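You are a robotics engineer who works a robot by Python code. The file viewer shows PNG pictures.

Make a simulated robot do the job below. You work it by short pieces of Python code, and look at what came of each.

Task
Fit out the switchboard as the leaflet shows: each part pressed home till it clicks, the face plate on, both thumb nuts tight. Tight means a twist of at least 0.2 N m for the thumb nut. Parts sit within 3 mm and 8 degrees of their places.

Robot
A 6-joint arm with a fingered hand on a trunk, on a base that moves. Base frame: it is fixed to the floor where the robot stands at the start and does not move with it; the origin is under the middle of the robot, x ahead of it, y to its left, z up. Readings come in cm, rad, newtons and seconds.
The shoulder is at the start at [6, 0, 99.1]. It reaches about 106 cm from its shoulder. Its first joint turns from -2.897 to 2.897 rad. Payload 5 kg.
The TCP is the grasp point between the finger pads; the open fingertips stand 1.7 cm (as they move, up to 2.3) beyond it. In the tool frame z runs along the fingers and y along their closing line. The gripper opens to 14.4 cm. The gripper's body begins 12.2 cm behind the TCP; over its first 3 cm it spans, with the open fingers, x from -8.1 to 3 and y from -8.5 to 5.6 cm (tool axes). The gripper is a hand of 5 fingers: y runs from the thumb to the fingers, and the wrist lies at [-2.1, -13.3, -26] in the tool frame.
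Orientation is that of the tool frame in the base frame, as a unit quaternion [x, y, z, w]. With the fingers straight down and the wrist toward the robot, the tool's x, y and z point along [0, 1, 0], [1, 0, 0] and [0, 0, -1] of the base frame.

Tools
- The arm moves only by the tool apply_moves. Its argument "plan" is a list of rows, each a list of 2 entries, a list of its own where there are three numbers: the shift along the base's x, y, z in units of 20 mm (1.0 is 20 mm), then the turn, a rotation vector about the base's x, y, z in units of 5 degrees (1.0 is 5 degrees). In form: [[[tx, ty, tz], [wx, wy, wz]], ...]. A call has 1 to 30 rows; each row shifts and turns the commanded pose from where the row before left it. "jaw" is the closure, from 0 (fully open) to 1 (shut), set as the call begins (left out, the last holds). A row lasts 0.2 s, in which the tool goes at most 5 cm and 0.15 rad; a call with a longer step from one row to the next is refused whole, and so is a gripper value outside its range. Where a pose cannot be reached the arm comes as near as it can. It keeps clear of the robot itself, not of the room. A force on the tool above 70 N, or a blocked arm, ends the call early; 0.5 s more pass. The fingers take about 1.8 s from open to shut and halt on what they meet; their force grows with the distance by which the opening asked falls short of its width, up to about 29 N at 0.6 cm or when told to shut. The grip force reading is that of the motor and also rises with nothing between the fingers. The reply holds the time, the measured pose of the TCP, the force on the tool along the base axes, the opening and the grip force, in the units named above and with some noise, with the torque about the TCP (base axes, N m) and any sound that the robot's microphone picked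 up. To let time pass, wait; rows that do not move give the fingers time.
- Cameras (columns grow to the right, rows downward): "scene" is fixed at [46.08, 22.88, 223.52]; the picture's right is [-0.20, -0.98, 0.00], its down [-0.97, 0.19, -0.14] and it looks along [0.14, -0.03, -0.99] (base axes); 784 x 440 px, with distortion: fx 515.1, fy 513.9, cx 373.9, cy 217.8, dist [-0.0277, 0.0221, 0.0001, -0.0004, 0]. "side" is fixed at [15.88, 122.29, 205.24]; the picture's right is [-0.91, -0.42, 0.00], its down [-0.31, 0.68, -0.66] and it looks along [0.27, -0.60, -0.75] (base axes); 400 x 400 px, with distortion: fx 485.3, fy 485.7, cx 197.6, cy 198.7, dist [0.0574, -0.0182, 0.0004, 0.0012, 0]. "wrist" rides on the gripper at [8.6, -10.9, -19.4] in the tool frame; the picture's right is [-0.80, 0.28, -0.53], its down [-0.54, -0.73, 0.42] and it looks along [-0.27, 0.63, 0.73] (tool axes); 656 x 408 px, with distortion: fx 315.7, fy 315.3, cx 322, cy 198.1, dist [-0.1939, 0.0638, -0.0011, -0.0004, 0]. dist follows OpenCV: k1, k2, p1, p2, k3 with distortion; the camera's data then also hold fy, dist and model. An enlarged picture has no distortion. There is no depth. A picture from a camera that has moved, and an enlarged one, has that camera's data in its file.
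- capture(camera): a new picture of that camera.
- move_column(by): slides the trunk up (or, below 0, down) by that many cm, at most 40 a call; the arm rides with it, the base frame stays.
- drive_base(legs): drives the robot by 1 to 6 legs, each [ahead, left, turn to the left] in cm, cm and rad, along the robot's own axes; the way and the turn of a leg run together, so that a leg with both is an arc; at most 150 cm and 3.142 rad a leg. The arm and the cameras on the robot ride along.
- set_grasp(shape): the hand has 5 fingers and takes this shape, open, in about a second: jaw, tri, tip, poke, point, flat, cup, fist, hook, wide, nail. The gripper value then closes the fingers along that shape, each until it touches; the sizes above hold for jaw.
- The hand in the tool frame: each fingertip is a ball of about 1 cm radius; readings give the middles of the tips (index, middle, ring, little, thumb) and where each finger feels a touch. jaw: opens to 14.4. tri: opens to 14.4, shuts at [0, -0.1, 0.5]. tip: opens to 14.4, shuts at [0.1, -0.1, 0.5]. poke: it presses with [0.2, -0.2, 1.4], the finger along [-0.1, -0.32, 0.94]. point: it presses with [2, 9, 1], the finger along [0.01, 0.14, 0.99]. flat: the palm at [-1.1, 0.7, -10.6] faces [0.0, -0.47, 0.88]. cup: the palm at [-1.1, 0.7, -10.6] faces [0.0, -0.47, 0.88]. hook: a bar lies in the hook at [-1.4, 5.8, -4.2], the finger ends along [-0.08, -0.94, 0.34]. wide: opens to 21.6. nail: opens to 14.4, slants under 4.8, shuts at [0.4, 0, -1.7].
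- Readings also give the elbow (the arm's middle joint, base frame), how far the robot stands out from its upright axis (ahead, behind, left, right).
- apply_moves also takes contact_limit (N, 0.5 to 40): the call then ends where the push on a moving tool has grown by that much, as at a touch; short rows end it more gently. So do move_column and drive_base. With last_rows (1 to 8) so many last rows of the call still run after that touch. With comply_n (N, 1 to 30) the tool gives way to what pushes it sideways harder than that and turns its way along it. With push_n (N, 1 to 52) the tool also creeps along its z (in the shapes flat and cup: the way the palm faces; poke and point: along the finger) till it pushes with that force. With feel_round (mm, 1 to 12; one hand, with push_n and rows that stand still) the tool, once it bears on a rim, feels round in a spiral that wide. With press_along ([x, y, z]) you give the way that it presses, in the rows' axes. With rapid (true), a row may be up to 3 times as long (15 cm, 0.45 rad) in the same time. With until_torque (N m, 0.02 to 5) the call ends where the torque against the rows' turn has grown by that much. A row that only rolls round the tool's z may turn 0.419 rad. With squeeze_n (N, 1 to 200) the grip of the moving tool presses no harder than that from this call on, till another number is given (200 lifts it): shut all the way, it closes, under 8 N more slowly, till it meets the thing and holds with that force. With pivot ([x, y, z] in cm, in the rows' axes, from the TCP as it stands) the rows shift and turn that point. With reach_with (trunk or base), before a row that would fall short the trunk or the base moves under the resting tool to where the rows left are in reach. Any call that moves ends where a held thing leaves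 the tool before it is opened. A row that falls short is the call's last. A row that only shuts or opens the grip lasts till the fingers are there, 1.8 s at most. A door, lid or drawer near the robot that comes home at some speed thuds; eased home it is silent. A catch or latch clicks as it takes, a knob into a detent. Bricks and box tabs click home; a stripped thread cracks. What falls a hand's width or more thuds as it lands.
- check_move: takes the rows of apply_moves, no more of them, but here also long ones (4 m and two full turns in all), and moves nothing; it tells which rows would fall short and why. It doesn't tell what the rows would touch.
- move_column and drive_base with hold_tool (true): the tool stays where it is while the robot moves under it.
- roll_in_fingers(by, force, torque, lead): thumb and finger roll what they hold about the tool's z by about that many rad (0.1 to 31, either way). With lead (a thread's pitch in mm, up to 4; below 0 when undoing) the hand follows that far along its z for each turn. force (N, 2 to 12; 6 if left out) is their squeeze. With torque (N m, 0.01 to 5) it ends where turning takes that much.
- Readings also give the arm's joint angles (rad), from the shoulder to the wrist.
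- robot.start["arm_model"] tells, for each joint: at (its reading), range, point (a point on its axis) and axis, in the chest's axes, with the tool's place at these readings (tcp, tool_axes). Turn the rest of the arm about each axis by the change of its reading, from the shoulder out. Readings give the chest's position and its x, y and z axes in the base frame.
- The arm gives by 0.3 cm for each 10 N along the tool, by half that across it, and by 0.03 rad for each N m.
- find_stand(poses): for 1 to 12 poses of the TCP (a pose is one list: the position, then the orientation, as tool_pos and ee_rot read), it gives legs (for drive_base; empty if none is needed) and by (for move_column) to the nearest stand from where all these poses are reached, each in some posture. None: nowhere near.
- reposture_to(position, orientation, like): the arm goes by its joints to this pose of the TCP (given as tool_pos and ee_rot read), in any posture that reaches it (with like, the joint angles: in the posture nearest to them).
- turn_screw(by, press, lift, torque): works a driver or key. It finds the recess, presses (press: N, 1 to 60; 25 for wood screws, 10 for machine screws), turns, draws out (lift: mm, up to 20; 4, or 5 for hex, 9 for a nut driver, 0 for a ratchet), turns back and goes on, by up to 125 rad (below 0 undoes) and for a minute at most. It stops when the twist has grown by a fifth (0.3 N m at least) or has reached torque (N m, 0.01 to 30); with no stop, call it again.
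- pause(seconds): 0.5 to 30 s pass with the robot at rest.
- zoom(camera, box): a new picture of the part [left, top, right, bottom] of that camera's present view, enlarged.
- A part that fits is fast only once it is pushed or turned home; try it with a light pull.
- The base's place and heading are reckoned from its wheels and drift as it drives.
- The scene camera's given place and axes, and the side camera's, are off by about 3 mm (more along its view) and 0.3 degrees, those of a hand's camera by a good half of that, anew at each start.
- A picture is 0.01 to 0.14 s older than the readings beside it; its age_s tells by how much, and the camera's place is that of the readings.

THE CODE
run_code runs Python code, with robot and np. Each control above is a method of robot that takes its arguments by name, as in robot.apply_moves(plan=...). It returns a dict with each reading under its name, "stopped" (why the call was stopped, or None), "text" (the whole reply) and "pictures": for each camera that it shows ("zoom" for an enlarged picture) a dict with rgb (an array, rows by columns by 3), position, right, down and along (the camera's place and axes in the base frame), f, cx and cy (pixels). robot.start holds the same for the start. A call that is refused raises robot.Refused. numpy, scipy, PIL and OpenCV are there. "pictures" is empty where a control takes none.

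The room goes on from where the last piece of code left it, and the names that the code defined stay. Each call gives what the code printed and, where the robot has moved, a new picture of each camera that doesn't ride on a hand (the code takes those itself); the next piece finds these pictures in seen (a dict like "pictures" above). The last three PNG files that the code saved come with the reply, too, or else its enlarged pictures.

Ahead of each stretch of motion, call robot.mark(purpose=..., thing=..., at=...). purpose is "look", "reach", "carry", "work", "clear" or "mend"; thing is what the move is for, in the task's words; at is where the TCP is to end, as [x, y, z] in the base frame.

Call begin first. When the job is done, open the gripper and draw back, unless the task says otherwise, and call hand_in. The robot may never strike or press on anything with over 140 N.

Request:
begin()

```text
The code runs in /workdir/runs/start0.
clock: 0.0
tool_pos: [34.28, -29.73, 109.63]
ee_rot: [0.707, 0.707, 0.0, 0.0]
wrist_force: [0.4, 0.2, -0.4]
moment: [0.0, -0.01, -0.02]
width: 14.4
grip_force: 0.1
shape: jaw
fingertips: [[0.91, 8.08, 0.54], [-1.61, 8.25, 0.61], [-3.92, 8.31, 0.06], [-6.07, 8.0, -2.58], [0.0, -8.29, 0.33]]
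joint angles: [1.129, -0.276, 0.0, 1.906, 0.173, 1.499, -1.681]
elbow: [3.67, 5.06, 134.31]
trunk travel left (down, up): [-40.0, 19.0]
robot x, y, heading: [-0.22, -0.34, -0.001]
stands out: [45.2, 31.9, 31.9, 38.7]
chest position: [-0.01, 0.03, 99.05]
chest axes: [[1.0, 0.0, 0.0], [0.0, 1.0, 0.0002], [0.0, -0.0002, 1.0]]
at 0 s; pictures: scene, side
```

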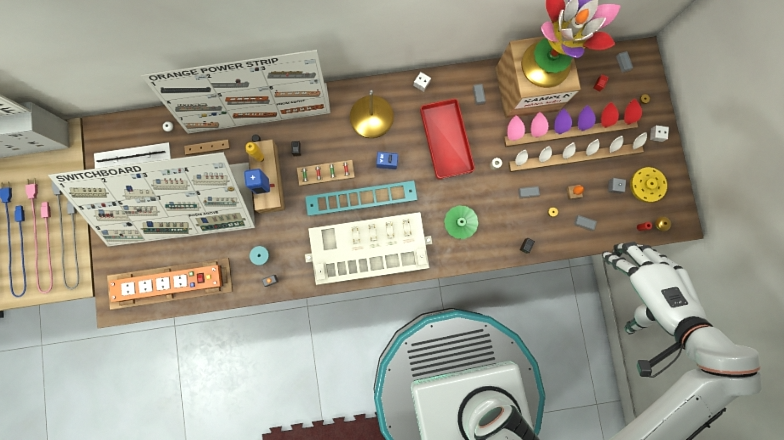

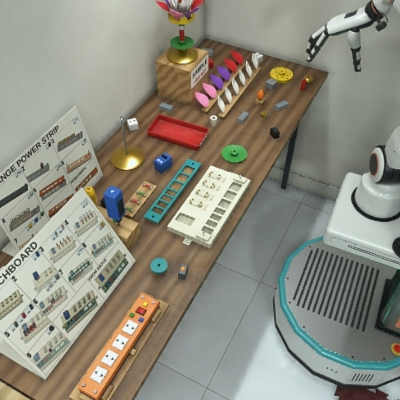

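```python
from PIL import Image
import cv2
def Z(cam, box, name):
    r = robot.zoom(camera=cam, box=box)
    p = r['pictures']['zoom']
    Image.fromarray(p['rgb']).save(name+'.png')
    print(name, p['rgb'].shape, {k:v for k,v in p.items() if k!='rgb'})
    return p
z1=Z('scene',[45,140,265,255],'leaf')
z2=Z('side',[0,180,140,390],'leaf2')
z3=Z('scene',[225,125,445,300],'parts')
print(robot.start.keys())
print(robot.start['arm_model'])
```

```text
leaf (443, 784, 3) {'position': array([ 46.08,  22.88, 223.52]), 'right': array([-0.1959, -0.9806,  0.    ]), 'down': array([-0.9711,  0.194 , -0.1387]), 'along': array([ 0.136 , -0.0272, -0.9903]), 'f': 1817.6, 'cx': 1168.7, 'cy': 293.9, 'age_s': 0.059}
leaf2 (400, 400, 3) {'position': array([ 15.88, 122.29, 205.24]), 'right': array([-0.9093, -0.4162,  0.    ]), 'down': array([-0.3129,  0.6836, -0.6594]), 'along': array([ 0.2744, -0.5996, -0.7518]), 'f': 932.7, 'cx': 388.8, 'cy': 35.8, 'age_s': 0.058}
parts (443, 784, 3) {'position': array([ 46.08,  22.88, 223.52]), 'right': array([-0.1959, -0.9806,  0.    ]), 'down': array([-0.9711,  0.194 , -0.1387]), 'along': array([ 0.136 , -0.0272, -0.9903]), 'f': 1299.1, 'cx': 490.3, 'cy': 235.1, 'age_s': 0.059}
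dict_keys(['stopped', 'text', 'clock', 'tool_pos', 'ee_rot', 'wrist_force', 'moment', 'width', 'grip_force', 'shape', 'fingertips', 'joint angles', 'elbow', 'trunk travel left (down, up)', 'robot x, y, heading', 'stands out', 'chest position', 'chest axes', 'pictures', 'arm_model'])
{'at': [1.1294, -0.27576, 0.0, 1.90625, 0.17244, 1.49854, -1.68058], 'range': [[-2.86234, 2.86234], [-1.46608, 2.05949], [0.0, 0.0], [0.03491, 2.56563], [-2.86234, 2.86234], [-2.86234, 2.86234], [-3.00197, 3.00197]], 'point': [[6.0, 0.02, -17.14], [6.0, 0.02, 0.02], [4.76, 2.63, 10.23], [3.49, 5.33, 35.13], [9.19, -6.73, 38.25], [21.08, -31.91, 36.6], [25.3, -31.91, 31.0]], 'axis': [[0.0, -0.0002, -1.0], [0.9042, 0.4272, -0.0001], [0.0, 0.0, 0.0], [0.9042, 0.4272, -0.0001], [0.4264, -0.9026, -0.0594], [0.9884, -0.095, 0.1185], [0.6018, -0.0002, -0.7986]], 'slides': [False, False, False, False, False, False, False], 'tcp': [34.42, -29.79, 10.57], 'tool_axes': [[0.0001, 1.0, -0.0002], [1.0, -0.0001, 0.0], [0.0, -0.0002, -1.0]]}
at 0 s; pictures: leaf.png, leaf2.png, parts.png
```

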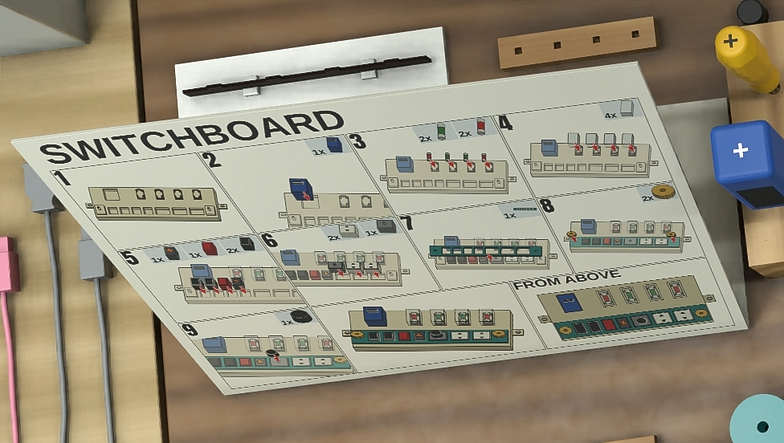

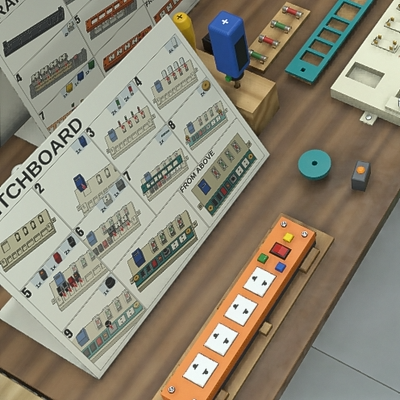

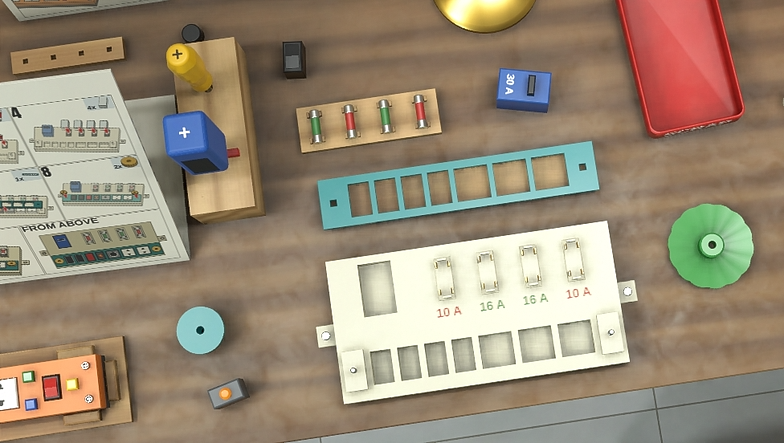

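```python
z=Z('scene',[55,165,160,225],'l1')
z=Z('scene',[140,150,245,210],'l2')
z=Z('scene',[150,195,255,250],'l3')
```

```text
l1 (443, 784, 3) {'position': array([ 46.08,  22.88, 223.52]), 'right': array([-0.1959, -0.9806,  0.    ]), 'down': array([-0.9711,  0.194 , -0.1387]), 'along': array([ 0.136 , -0.0272, -0.9903]), 'f': 3772.6, 'cx': 2353.7, 'cy': 390.1, 'age_s': 0.059}
l2 (443, 784, 3) {'position': array([ 46.08,  22.88, 223.52]), 'right': array([-0.1959, -0.9806,  0.    ]), 'down': array([-0.9711,  0.194 , -0.1387]), 'along': array([ 0.136 , -0.0272, -0.9903]), 'f': 3777.9, 'cx': 1727.1, 'cy': 500.9, 'age_s': 0.059}
l3 (443, 784, 3) {'position': array([ 46.08,  22.88, 223.52]), 'right': array([-0.1959, -0.9806,  0.    ]), 'down': array([-0.9711,  0.194 , -0.1387]), 'along': array([ 0.136 , -0.0272, -0.9903]), 'f': 3817.0, 'cx': 1666.0, 'cy': 186.8, 'age_s': 0.059}
at 0 s; pictures: l1.png, l2.png, l3.png
```

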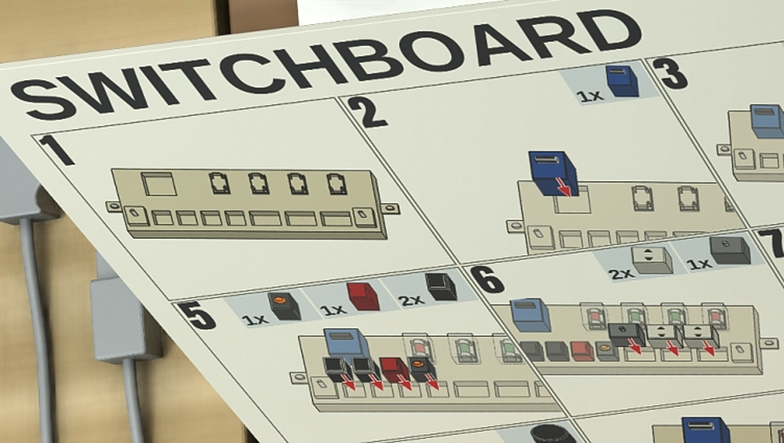

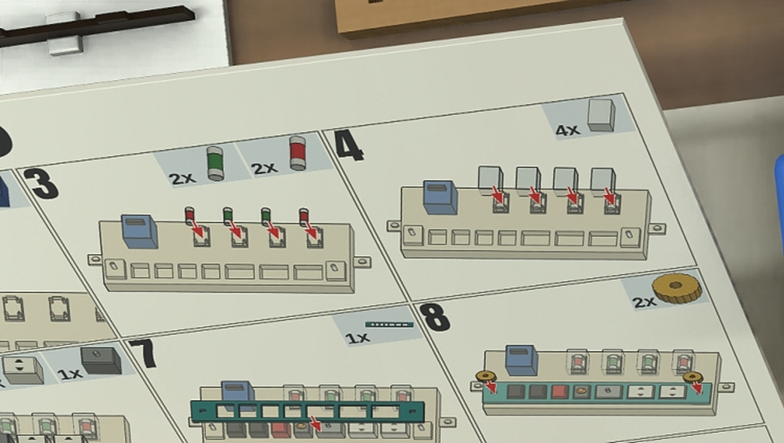

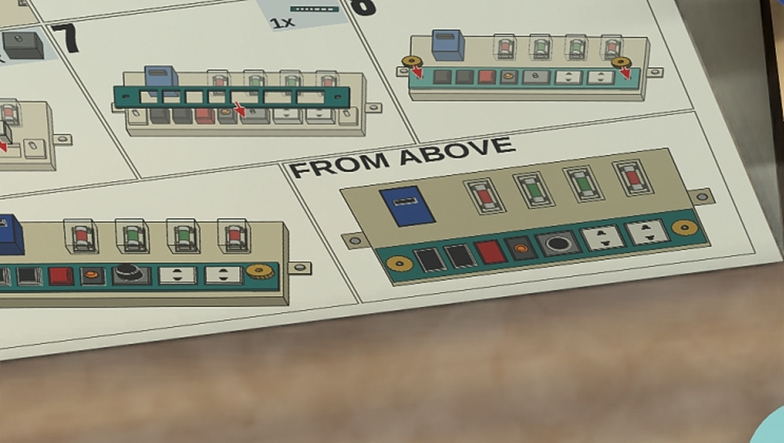

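```python
z=Z('scene',[80,205,185,255],'l4')
z=Z('scene',[400,55,580,175],'t1')
z=Z('scene',[490,140,700,265],'t2')
```

```text
l4 (443, 784, 3) {'position': array([ 46.08,  22.88, 223.52]), 'right': array([-0.1959, -0.9806,  0.    ]), 'down': array([-0.9711,  0.194 , -0.1387]), 'along': array([ 0.136 , -0.0272, -0.9903]), 'f': 3801.7, 'cx': 2182.4, 'cy': 130.8, 'age_s': 0.059}
t1 (443, 784, 3) {'position': array([ 46.08,  22.88, 223.52]), 'right': array([-0.1959, -0.9806,  0.    ]), 'down': array([-0.9711,  0.194 , -0.1387]), 'along': array([ 0.136 , -0.0272, -0.9903]), 'f': 1883.6, 'cx': -35.1, 'cy': 600.4, 'age_s': 0.059}
t2 (443, 784, 3) {'position': array([ 46.08,  22.88, 223.52]), 'right': array([-0.1959, -0.9806,  0.    ]), 'down': array([-0.9711,  0.194 , -0.1387]), 'along': array([ 0.136 , -0.0272, -0.9903]), 'f': 1808.5, 'cx': -389.7, 'cy': 276.0, 'age_s': 0.059}
at 0 s; pictures: l4.png, t1.png, t2.png
```

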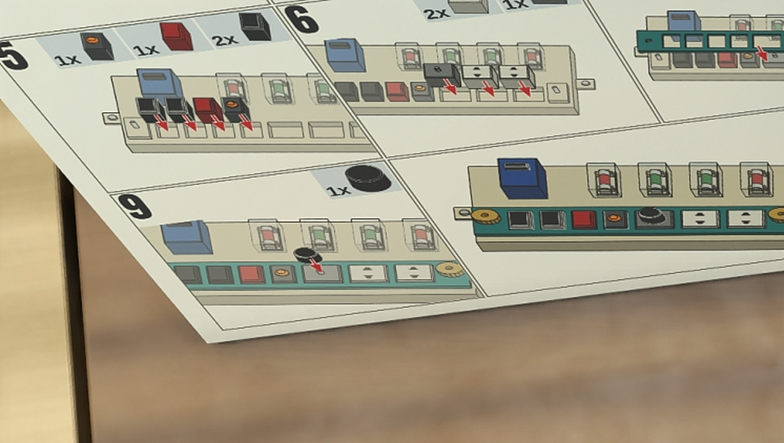

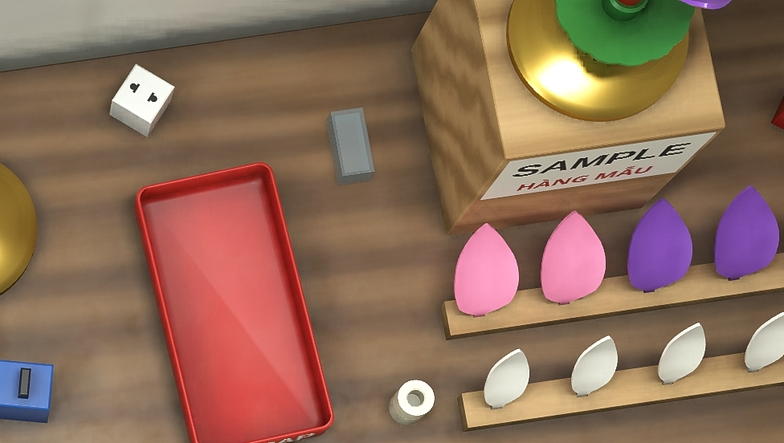

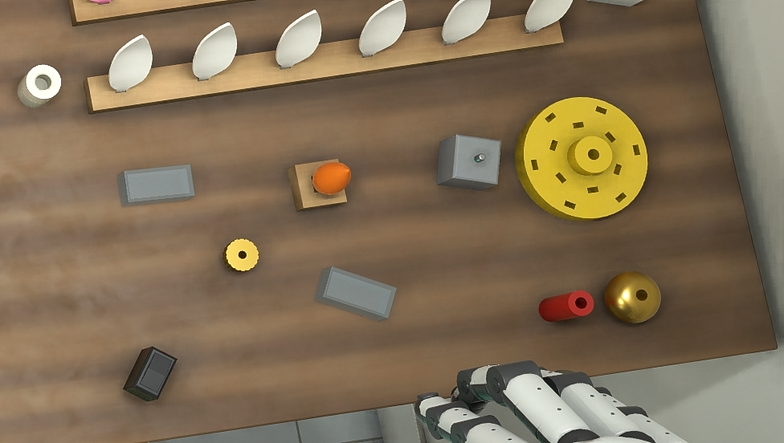

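```python
z=Z('scene',[570,35,710,150],'t3')
z=Z('scene',[230,120,350,190],'t4')
z=Z('scene',[220,230,340,300],'t5')
```

```text
t3 (443, 784, 3) {'position': array([ 46.08,  22.88, 223.52]), 'right': array([-0.1959, -0.9806,  0.    ]), 'down': array([-0.9711,  0.194 , -0.1387]), 'along': array([ 0.136 , -0.0272, -0.9903]), 'f': 1956.6, 'cx': -626.7, 'cy': 702.4, 'age_s': 0.059}
t4 (443, 784, 3) {'position': array([ 46.08,  22.88, 223.52]), 'right': array([-0.1959, -0.9806,  0.    ]), 'down': array([-0.9711,  0.194 , -0.1387]), 'along': array([ 0.136 , -0.0272, -0.9903]), 'f': 3242.1, 'cx': 921.0, 'cy': 618.5, 'age_s': 0.059}
t5 (443, 784, 3) {'position': array([ 46.08,  22.88, 223.52]), 'right': array([-0.1959, -0.9806,  0.    ]), 'down': array([-0.9711,  0.194 , -0.1387]), 'along': array([ 0.136 , -0.0272, -0.9903]), 'f': 3246.0, 'cx': 984.9, 'cy': -77.1, 'age_s': 0.059}
at 0 s; pictures: t3.png, t4.png, t5.png
```

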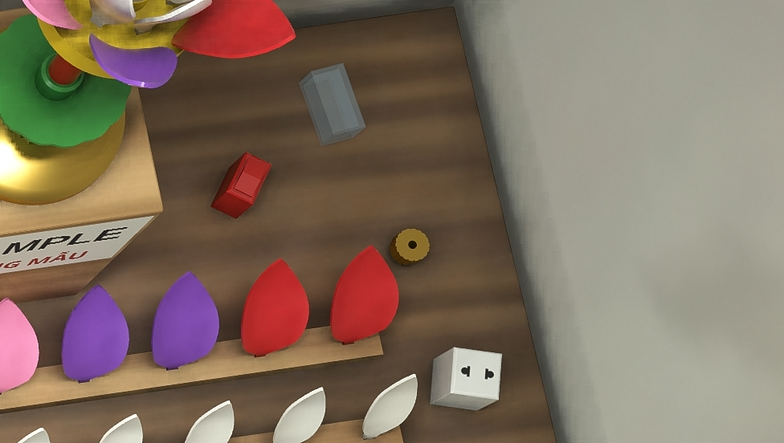

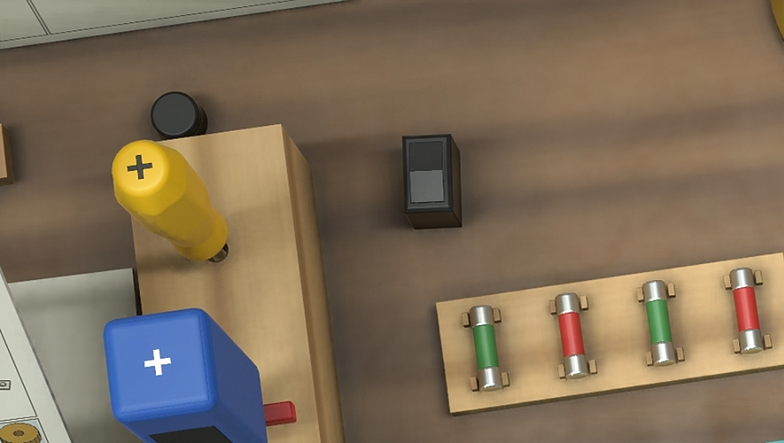

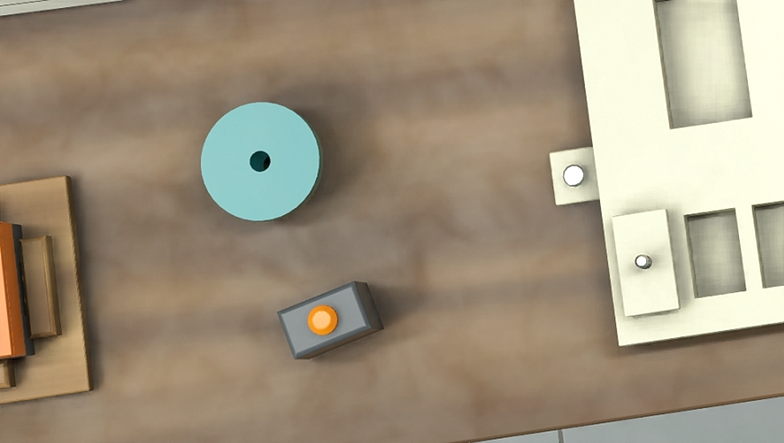

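```python
from scipy.spatial.transform import Rotation as Rot
def cap(cam,name=None):
    r=robot.capture(camera=cam); p=r['pictures'][cam]
    if name: Image.fromarray(p['rgb']).save(name+'.png')
    return p
w0=cap('wrist','w0')
print({k:v for k,v in w0.items() if k!='rgb'})
z=Z('side',[130,130,270,270],'s1')
z=Z('side',[170,10,330,170],'s2')
```

```text
{'position': array([ 23.55, -21.2 , 129.09]), 'right': array([ 0.2841, -0.7974,  0.5324]), 'down': array([-0.7273, -0.5411, -0.4222]), 'along': array([ 0.6248, -0.2673, -0.7336]), 'f': 315.7, 'cx': 322.0, 'cy': 198.1, 'fy': 315.3, 'dist': array([-0.1939,  0.0638, -0.0011, -0.0004,  0.    ]), 'model': 'radial', 'age_s': 0.022}
s1 (400, 400, 3) {'position': array([ 15.88, 122.29, 205.24]), 'right': array([-0.9093, -0.4162,  0.    ]), 'down': array([-0.3129,  0.6836, -0.6594]), 'along': array([ 0.2744, -0.5996, -0.7518]), 'f': 1388.2, 'cx': 193.1, 'cy': 196.3, 'age_s': 0.058}
s2 (400, 400, 3) {'position': array([ 15.88, 122.29, 205.24]), 'right': array([-0.9093, -0.4162,  0.    ]), 'down': array([-0.3129,  0.6836, -0.6594]), 'along': array([ 0.2744, -0.5996, -0.7518]), 'f': 1218.4, 'cx': 69.1, 'cy': 470.6, 'age_s': 0.058}
at 0 s; pictures: w0.png, s1.png, s2.png
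```

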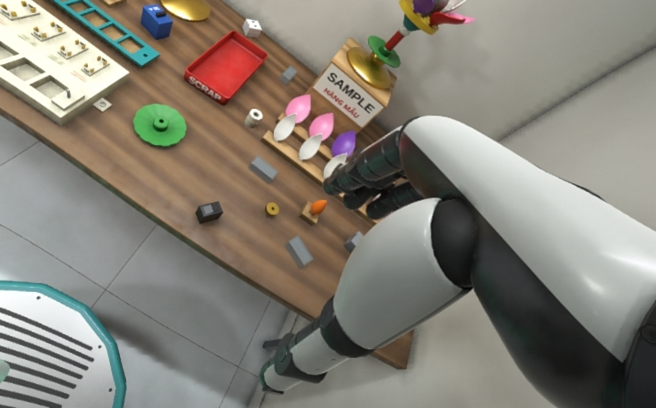

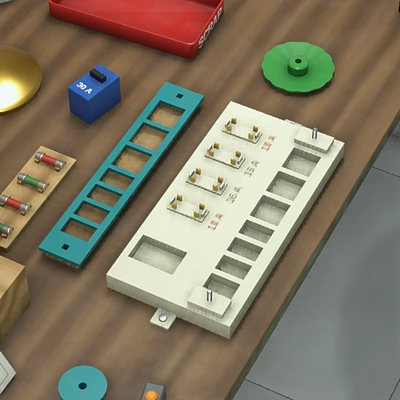

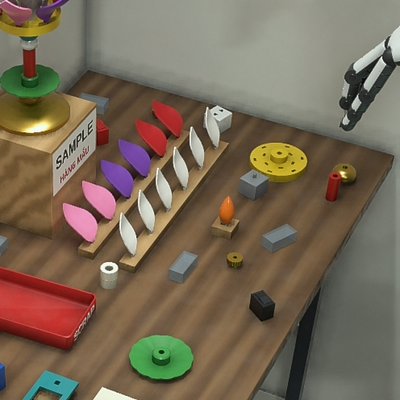

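```python
import pickle
def proj(p,X):
    X=np.atleast_2d(np.array(X,float))-p['position']
    x=X@p['right']; y=X@p['down']; z=X@p['along']
    a=x/z; b=y/z
    if 'dist' in p and p['dist'] is not None:
        k1,k2,p1,p2,k3=p['dist']; r2=a*a+b*b; s=1+k1*r2+k2*r2*r2+k3*r2**3
        a,b=a*s+2*p1*a*b+p2*(r2+2*a*a), b*s+p1*(r2+2*b*b)+2*p2*a*b
    return np.c_[p['f']*a+p['cx'],p.get('fy',p['f'])*b+p['cy']]
def ray(p,uv):
    u,v=uv
    if 'dist' in p and p['dist'] is not None:
        K=np.array([[p['f'],0,p['cx']],[0,p.get('fy',p['f']),p['cy']],[0,0,1]])
        a,b=cv2.undistortPointsIter(np.array([[[u,v]]],float),K,np.array(p['dist'],float),None,None,(3,100,1e-9))[0,0]
    else:
        a=(u-p['cx'])/p['f']; b=(v-p['cy'])/p['f']
    d=a*p['right']+b*p['down']+p['along']
    return np.array(p['position'],float), d/np.linalg.norm(d)
def onz(p,uv,z):
    o,d=ray(p,uv); return o+d*(z-o[2])/d[2]
def tri(*obs):
    A=np.zeros((3,3));b=np.zeros(3);R=[]
    for p,uv in obs:
        o,d=ray(p,uv);M=np.eye(3)-np.outer(d,d);A+=M;b+=M@o;R.append((o,M))
    X=np.linalg.solve(A,b)
    return X,[round(float(np.linalg.norm(M@(X-o))),2) for o,M in R]
np.set_printoptions(precision=2,suppress=True,linewidth=150)
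def Zq(cam,box,name=None,scale=1):
    r=robot.zoom(camera=cam,box=[float(b) for b in box]); p=r['pictures']['zoom']
    if name:
        im=Image.fromarray(p['rgb'])
        if scale!=1: im=im.resize((int(im.width*scale),int(im.height*scale)),Image.BICUBIC)
        im.save(name+'.png')
    return p
S0=cap('scene'); D0=cap('side')
bs=Zq('scene',[300,208,440,290],'bs',2)
bd=Zq('side',[162,160,254,252],'bd',3)
bw=Zq('wrist',[0,0,200,130],'bw',2)
```

```text
at 0 s; pictures: bs.png, bd.png, bw.png
```

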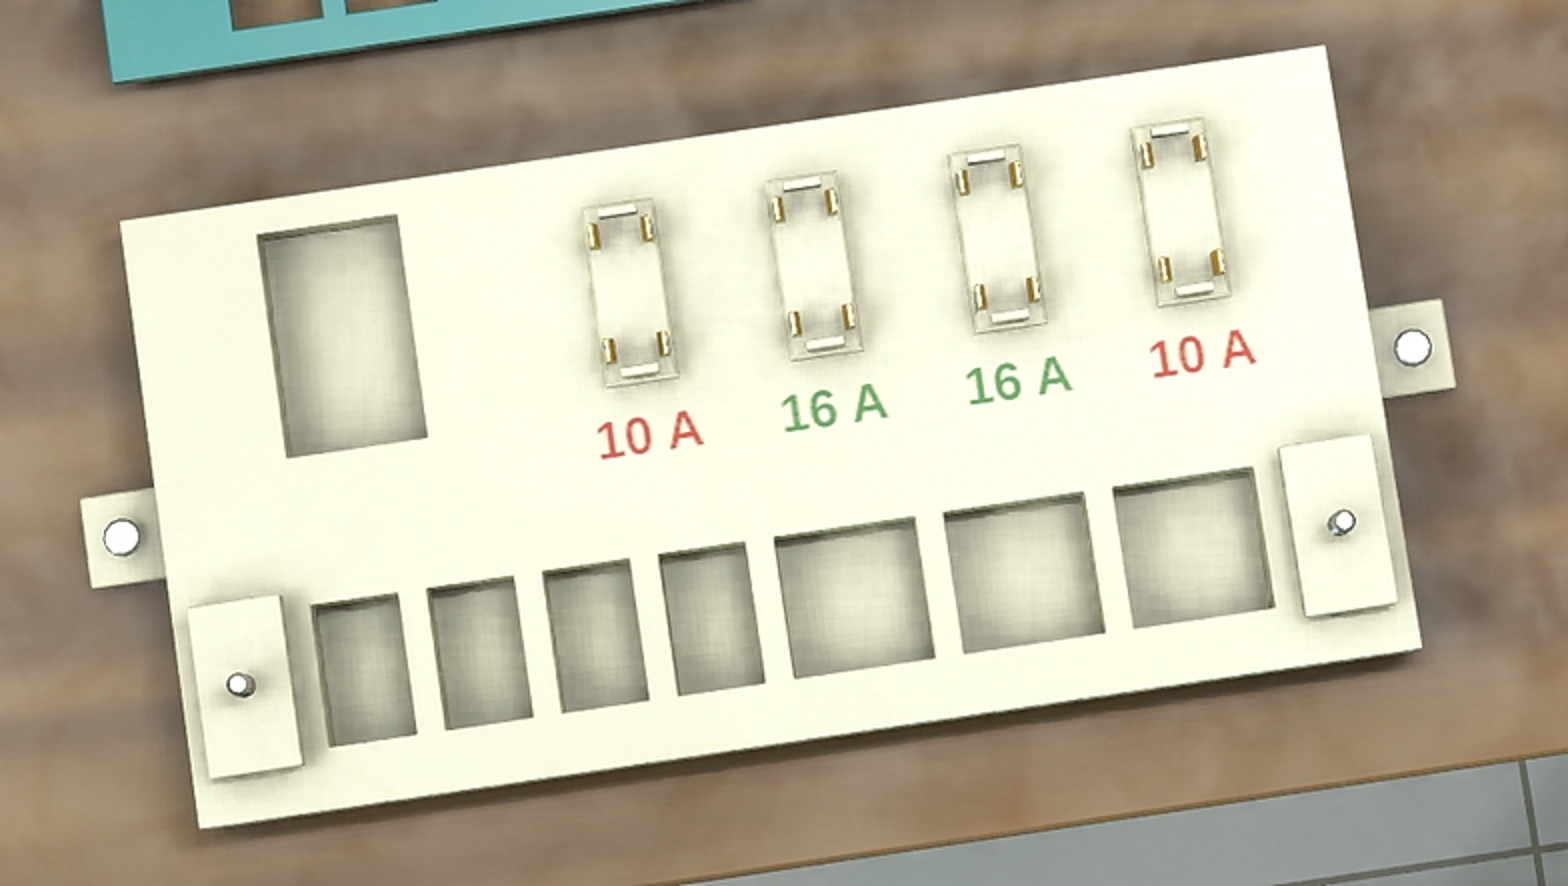

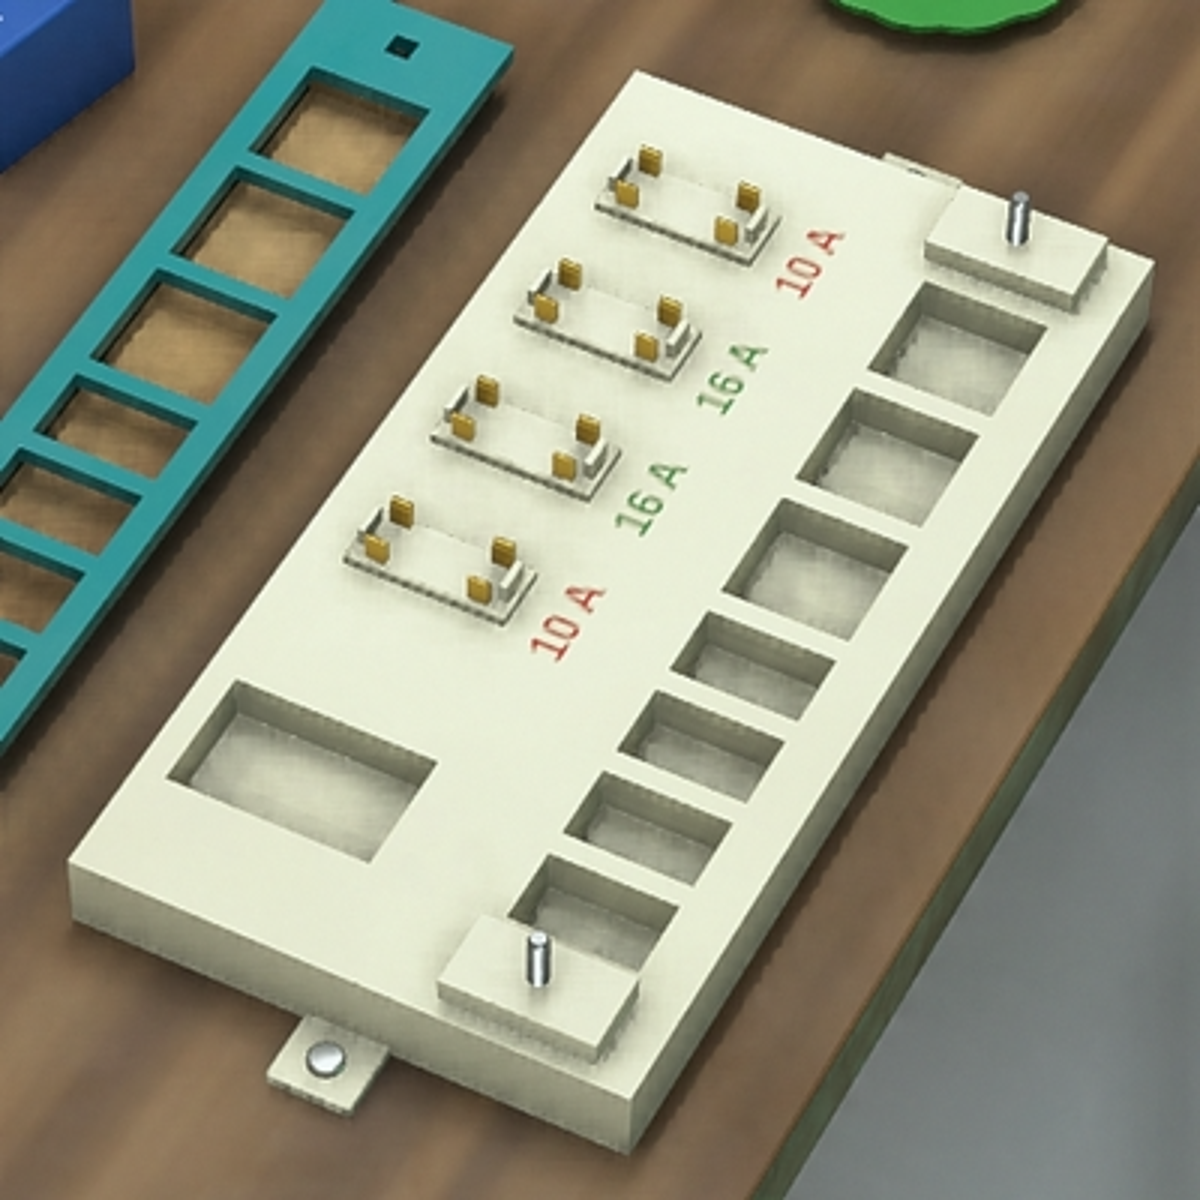

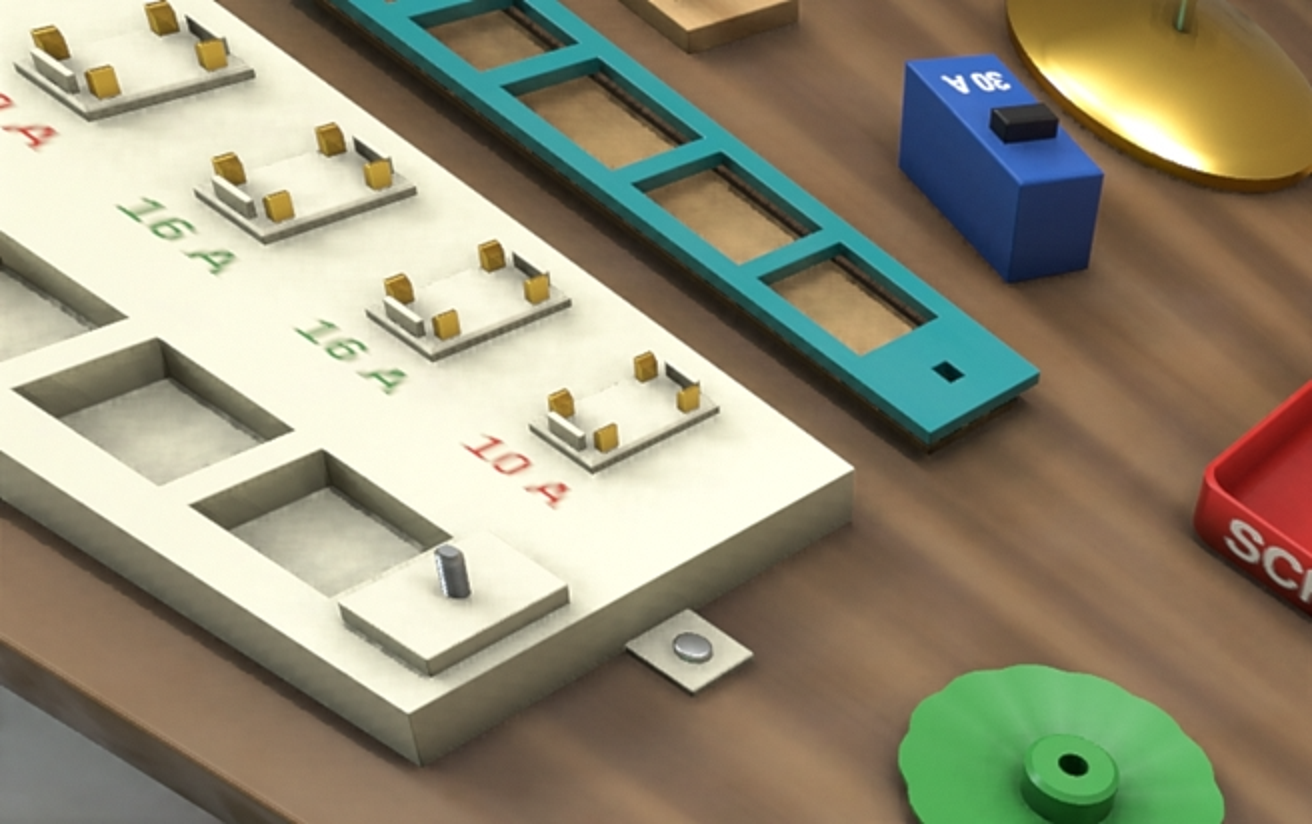

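```python
def sc(p,s):
    q=dict(p); q['f']=p['f']*s; q['cx']=(p['cx']+.5)*s-.5; q['cy']=(p['cy']+.5)*s-.5
    if 'fy' in p: q['fy']=p['fy']*s
    im=Image.fromarray(p['rgb']); q['rgb']=np.array(im.resize((int(im.width*s),int(im.height*s)),Image.BICUBIC))
    return q
BS,BD,BW=sc(bs,2),sc(bd,3),sc(bw,2)
pts={'FL':[(BS,(120,221)),(BD,(68,860))],
'FR':[(BS,(1325,44)),(BD,(637,69)),(BW,(853,468))],
'NR':[(BS,(1421,648)),(BD,(1154,260)),(BW,(412,712))],
'NL':[(BS,(200,828)),(BD,(631,1099))],
'studR':[(BS,(1344,520)),(BD,(1020,197)),(BW,(447,551))],
'studL':[(BS,(237,684)),(BD,(539,939))],
'scrR':[(BS,(1412,347)),(BW,(693,645))],
'scrL':[(BS,(120,537)),(BD,(325,1056))],
'p7FL':[(BS,(1113,487)),(BD,(868,366)),(BW,(324,450))],
'p6FL':[(BS,(943,513)),(BD,(797,476)),(BW,(159,338))],
'p6FR':[(BS,(1084,491)),(BD,(855,389)),(BW,(293,431))],
'p7NL':[(BS,(1134,628)),(BD,(993,416)),(BW,(190,505))],
}
for k,o in pts.items():
    print(k,*tri(*o), tri(*o[:2])[0], tri(o[0],o[-1])[0])
```

```text
FL [66.06 37.42 80.09] [0.37, 0.37] [66.06 37.42 80.09] [66.06 37.42 80.09]
FR [64.21  6.03 80.4 ] [0.59, 0.38, 0.31] [64.42  5.71 80.01] [64.54  6.15 80.13]
NR [48.5   6.85 80.39] [0.49, 0.35, 0.2] [48.62  6.58 79.96] [48.71  6.91 80.3 ]
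NL [50.29 38.23 79.98] [0.35, 0.35] [50.29 38.23 79.98] [50.29 38.23 79.98]
studR [51.95  8.38 82.76] [0.53, 0.32, 0.28] [52.11  8.08 82.34] [52.16  8.45 82.63]
studL [53.58 36.4  82.4 ] [0.34, 0.34] [53.58 36.4  82.4 ] [53.58 36.4  82.4 ]
scrR [56.46  5.34 78.43] [0.37, 0.37] [56.46  5.34 78.43] [56.46  5.34 78.43]
scrL [58.15 39.09 78.35] [0.35, 0.35] [58.15 39.09 78.35] [58.15 39.09 78.35]
p7FL [54.06 13.75 80.4 ] [0.52, 0.33, 0.25] [54.21 13.51 80.05] [54.29 13.85 80.24]
p6FL [54.28 18.16 80.41] [0.5, 0.34, 0.22] [54.42 17.95 80.06] [54.5  18.26 80.28]
p6FR [54.09 14.55 80.33] [0.55, 0.34, 0.28] [54.27 14.25 79.85] [54.3  14.62 80.26]
p7NL [50.41 13.97 80.38] [0.52, 0.37, 0.22] [50.54 13.71 79.93] [50.63 14.04 80.31]
at 0 s; pictures: none, as the robot has not moved
```

```python
def ZZ(cam,box,name,s=2):
    p=sc(Zq(cam,box),s); Image.fromarray(p['rgb']).save(name+'.png'); return p
A1=ZZ('scene',[285,135,425,220],'a1',2)
A2=ZZ('side',[115,140,215,240],'a2',3)
A3=ZZ('wrist',[130,0,400,280],'a3',3)
```

```text
at 0 s; pictures: a1.png, a2.png, a3.png
```

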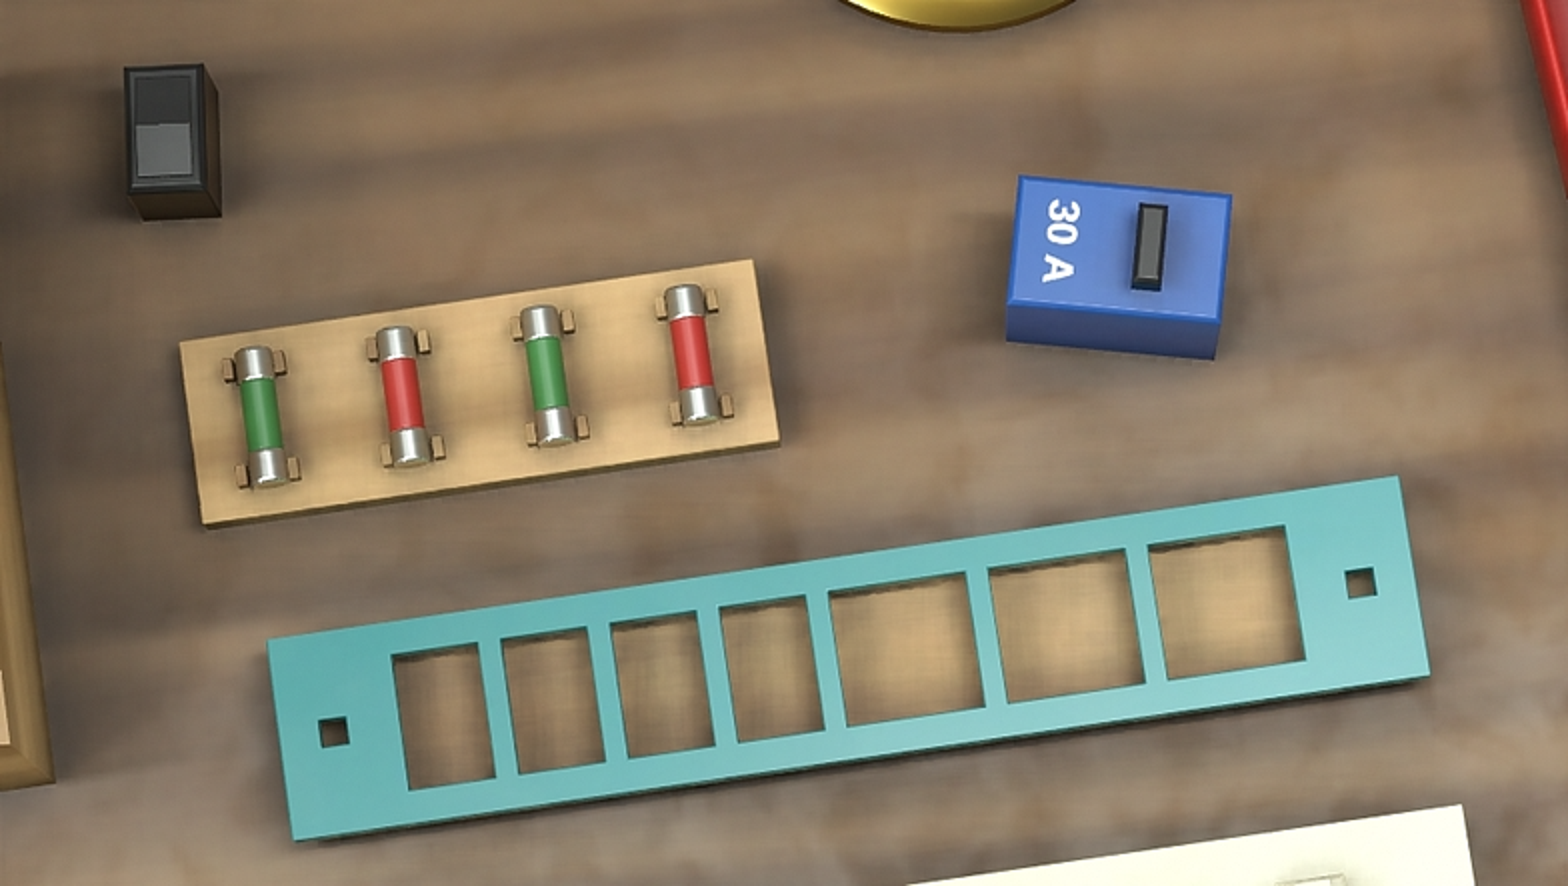

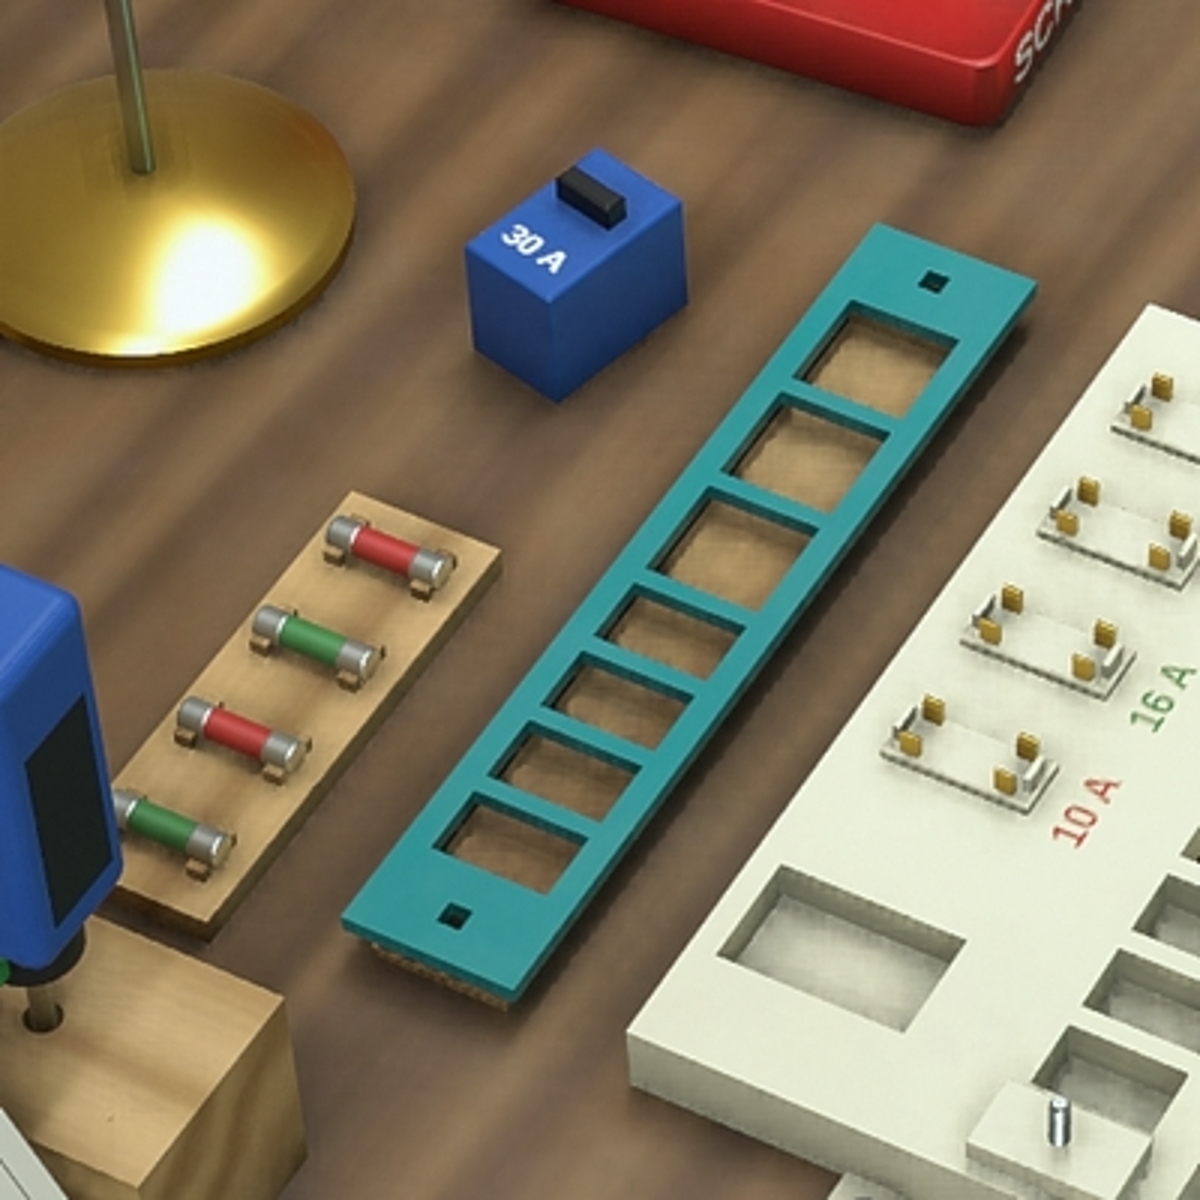

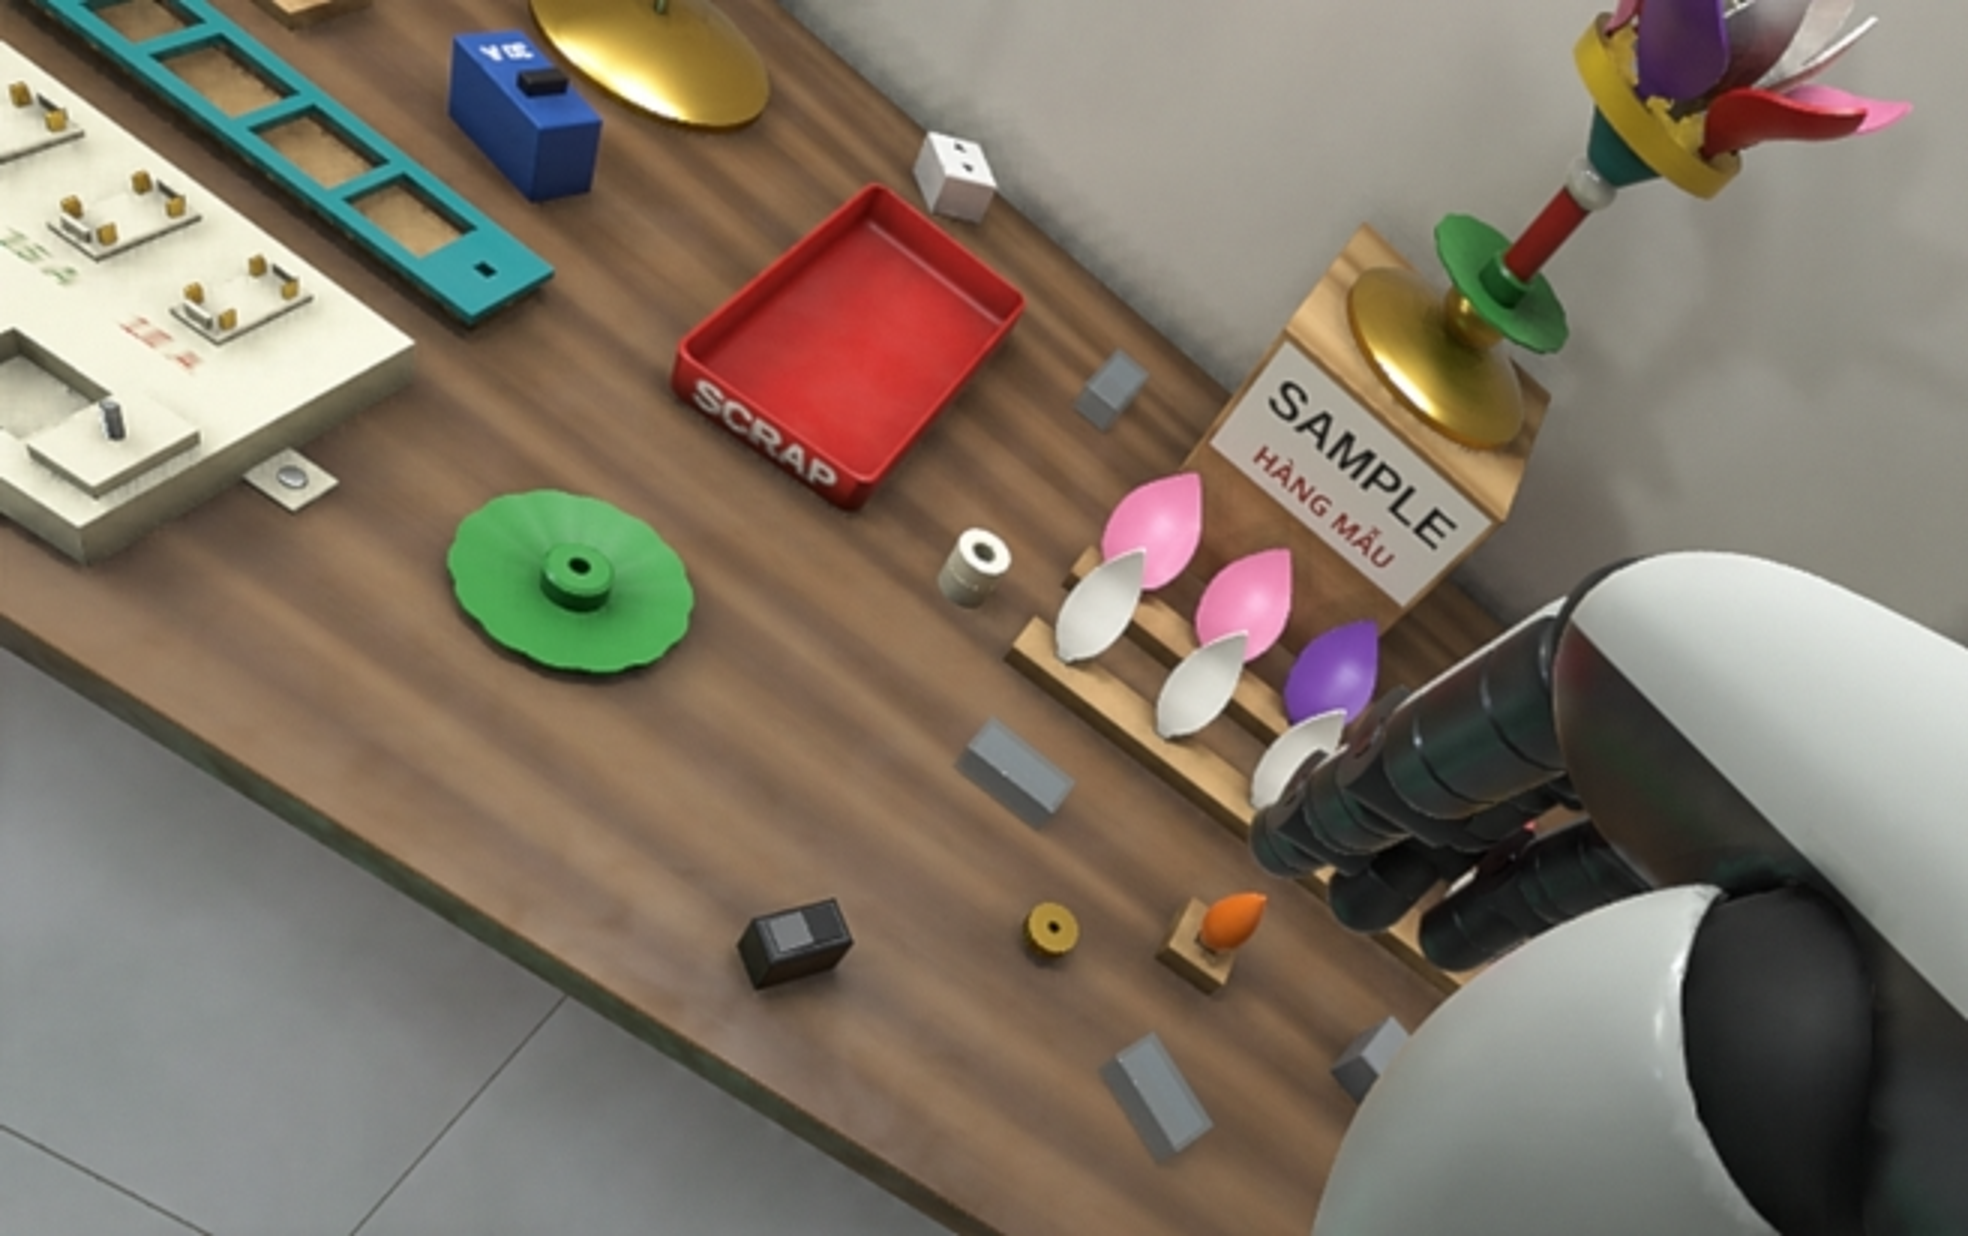

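```python
B1=ZZ('scene',[490,165,640,260],'b1',2)
B2=ZZ('side',[205,50,315,160],'b2',3)
B3=ZZ('scene',[560,30,700,150],'b3',2)
```

```text
at 0 s; pictures: b1.png, b2.png, b3.png
```

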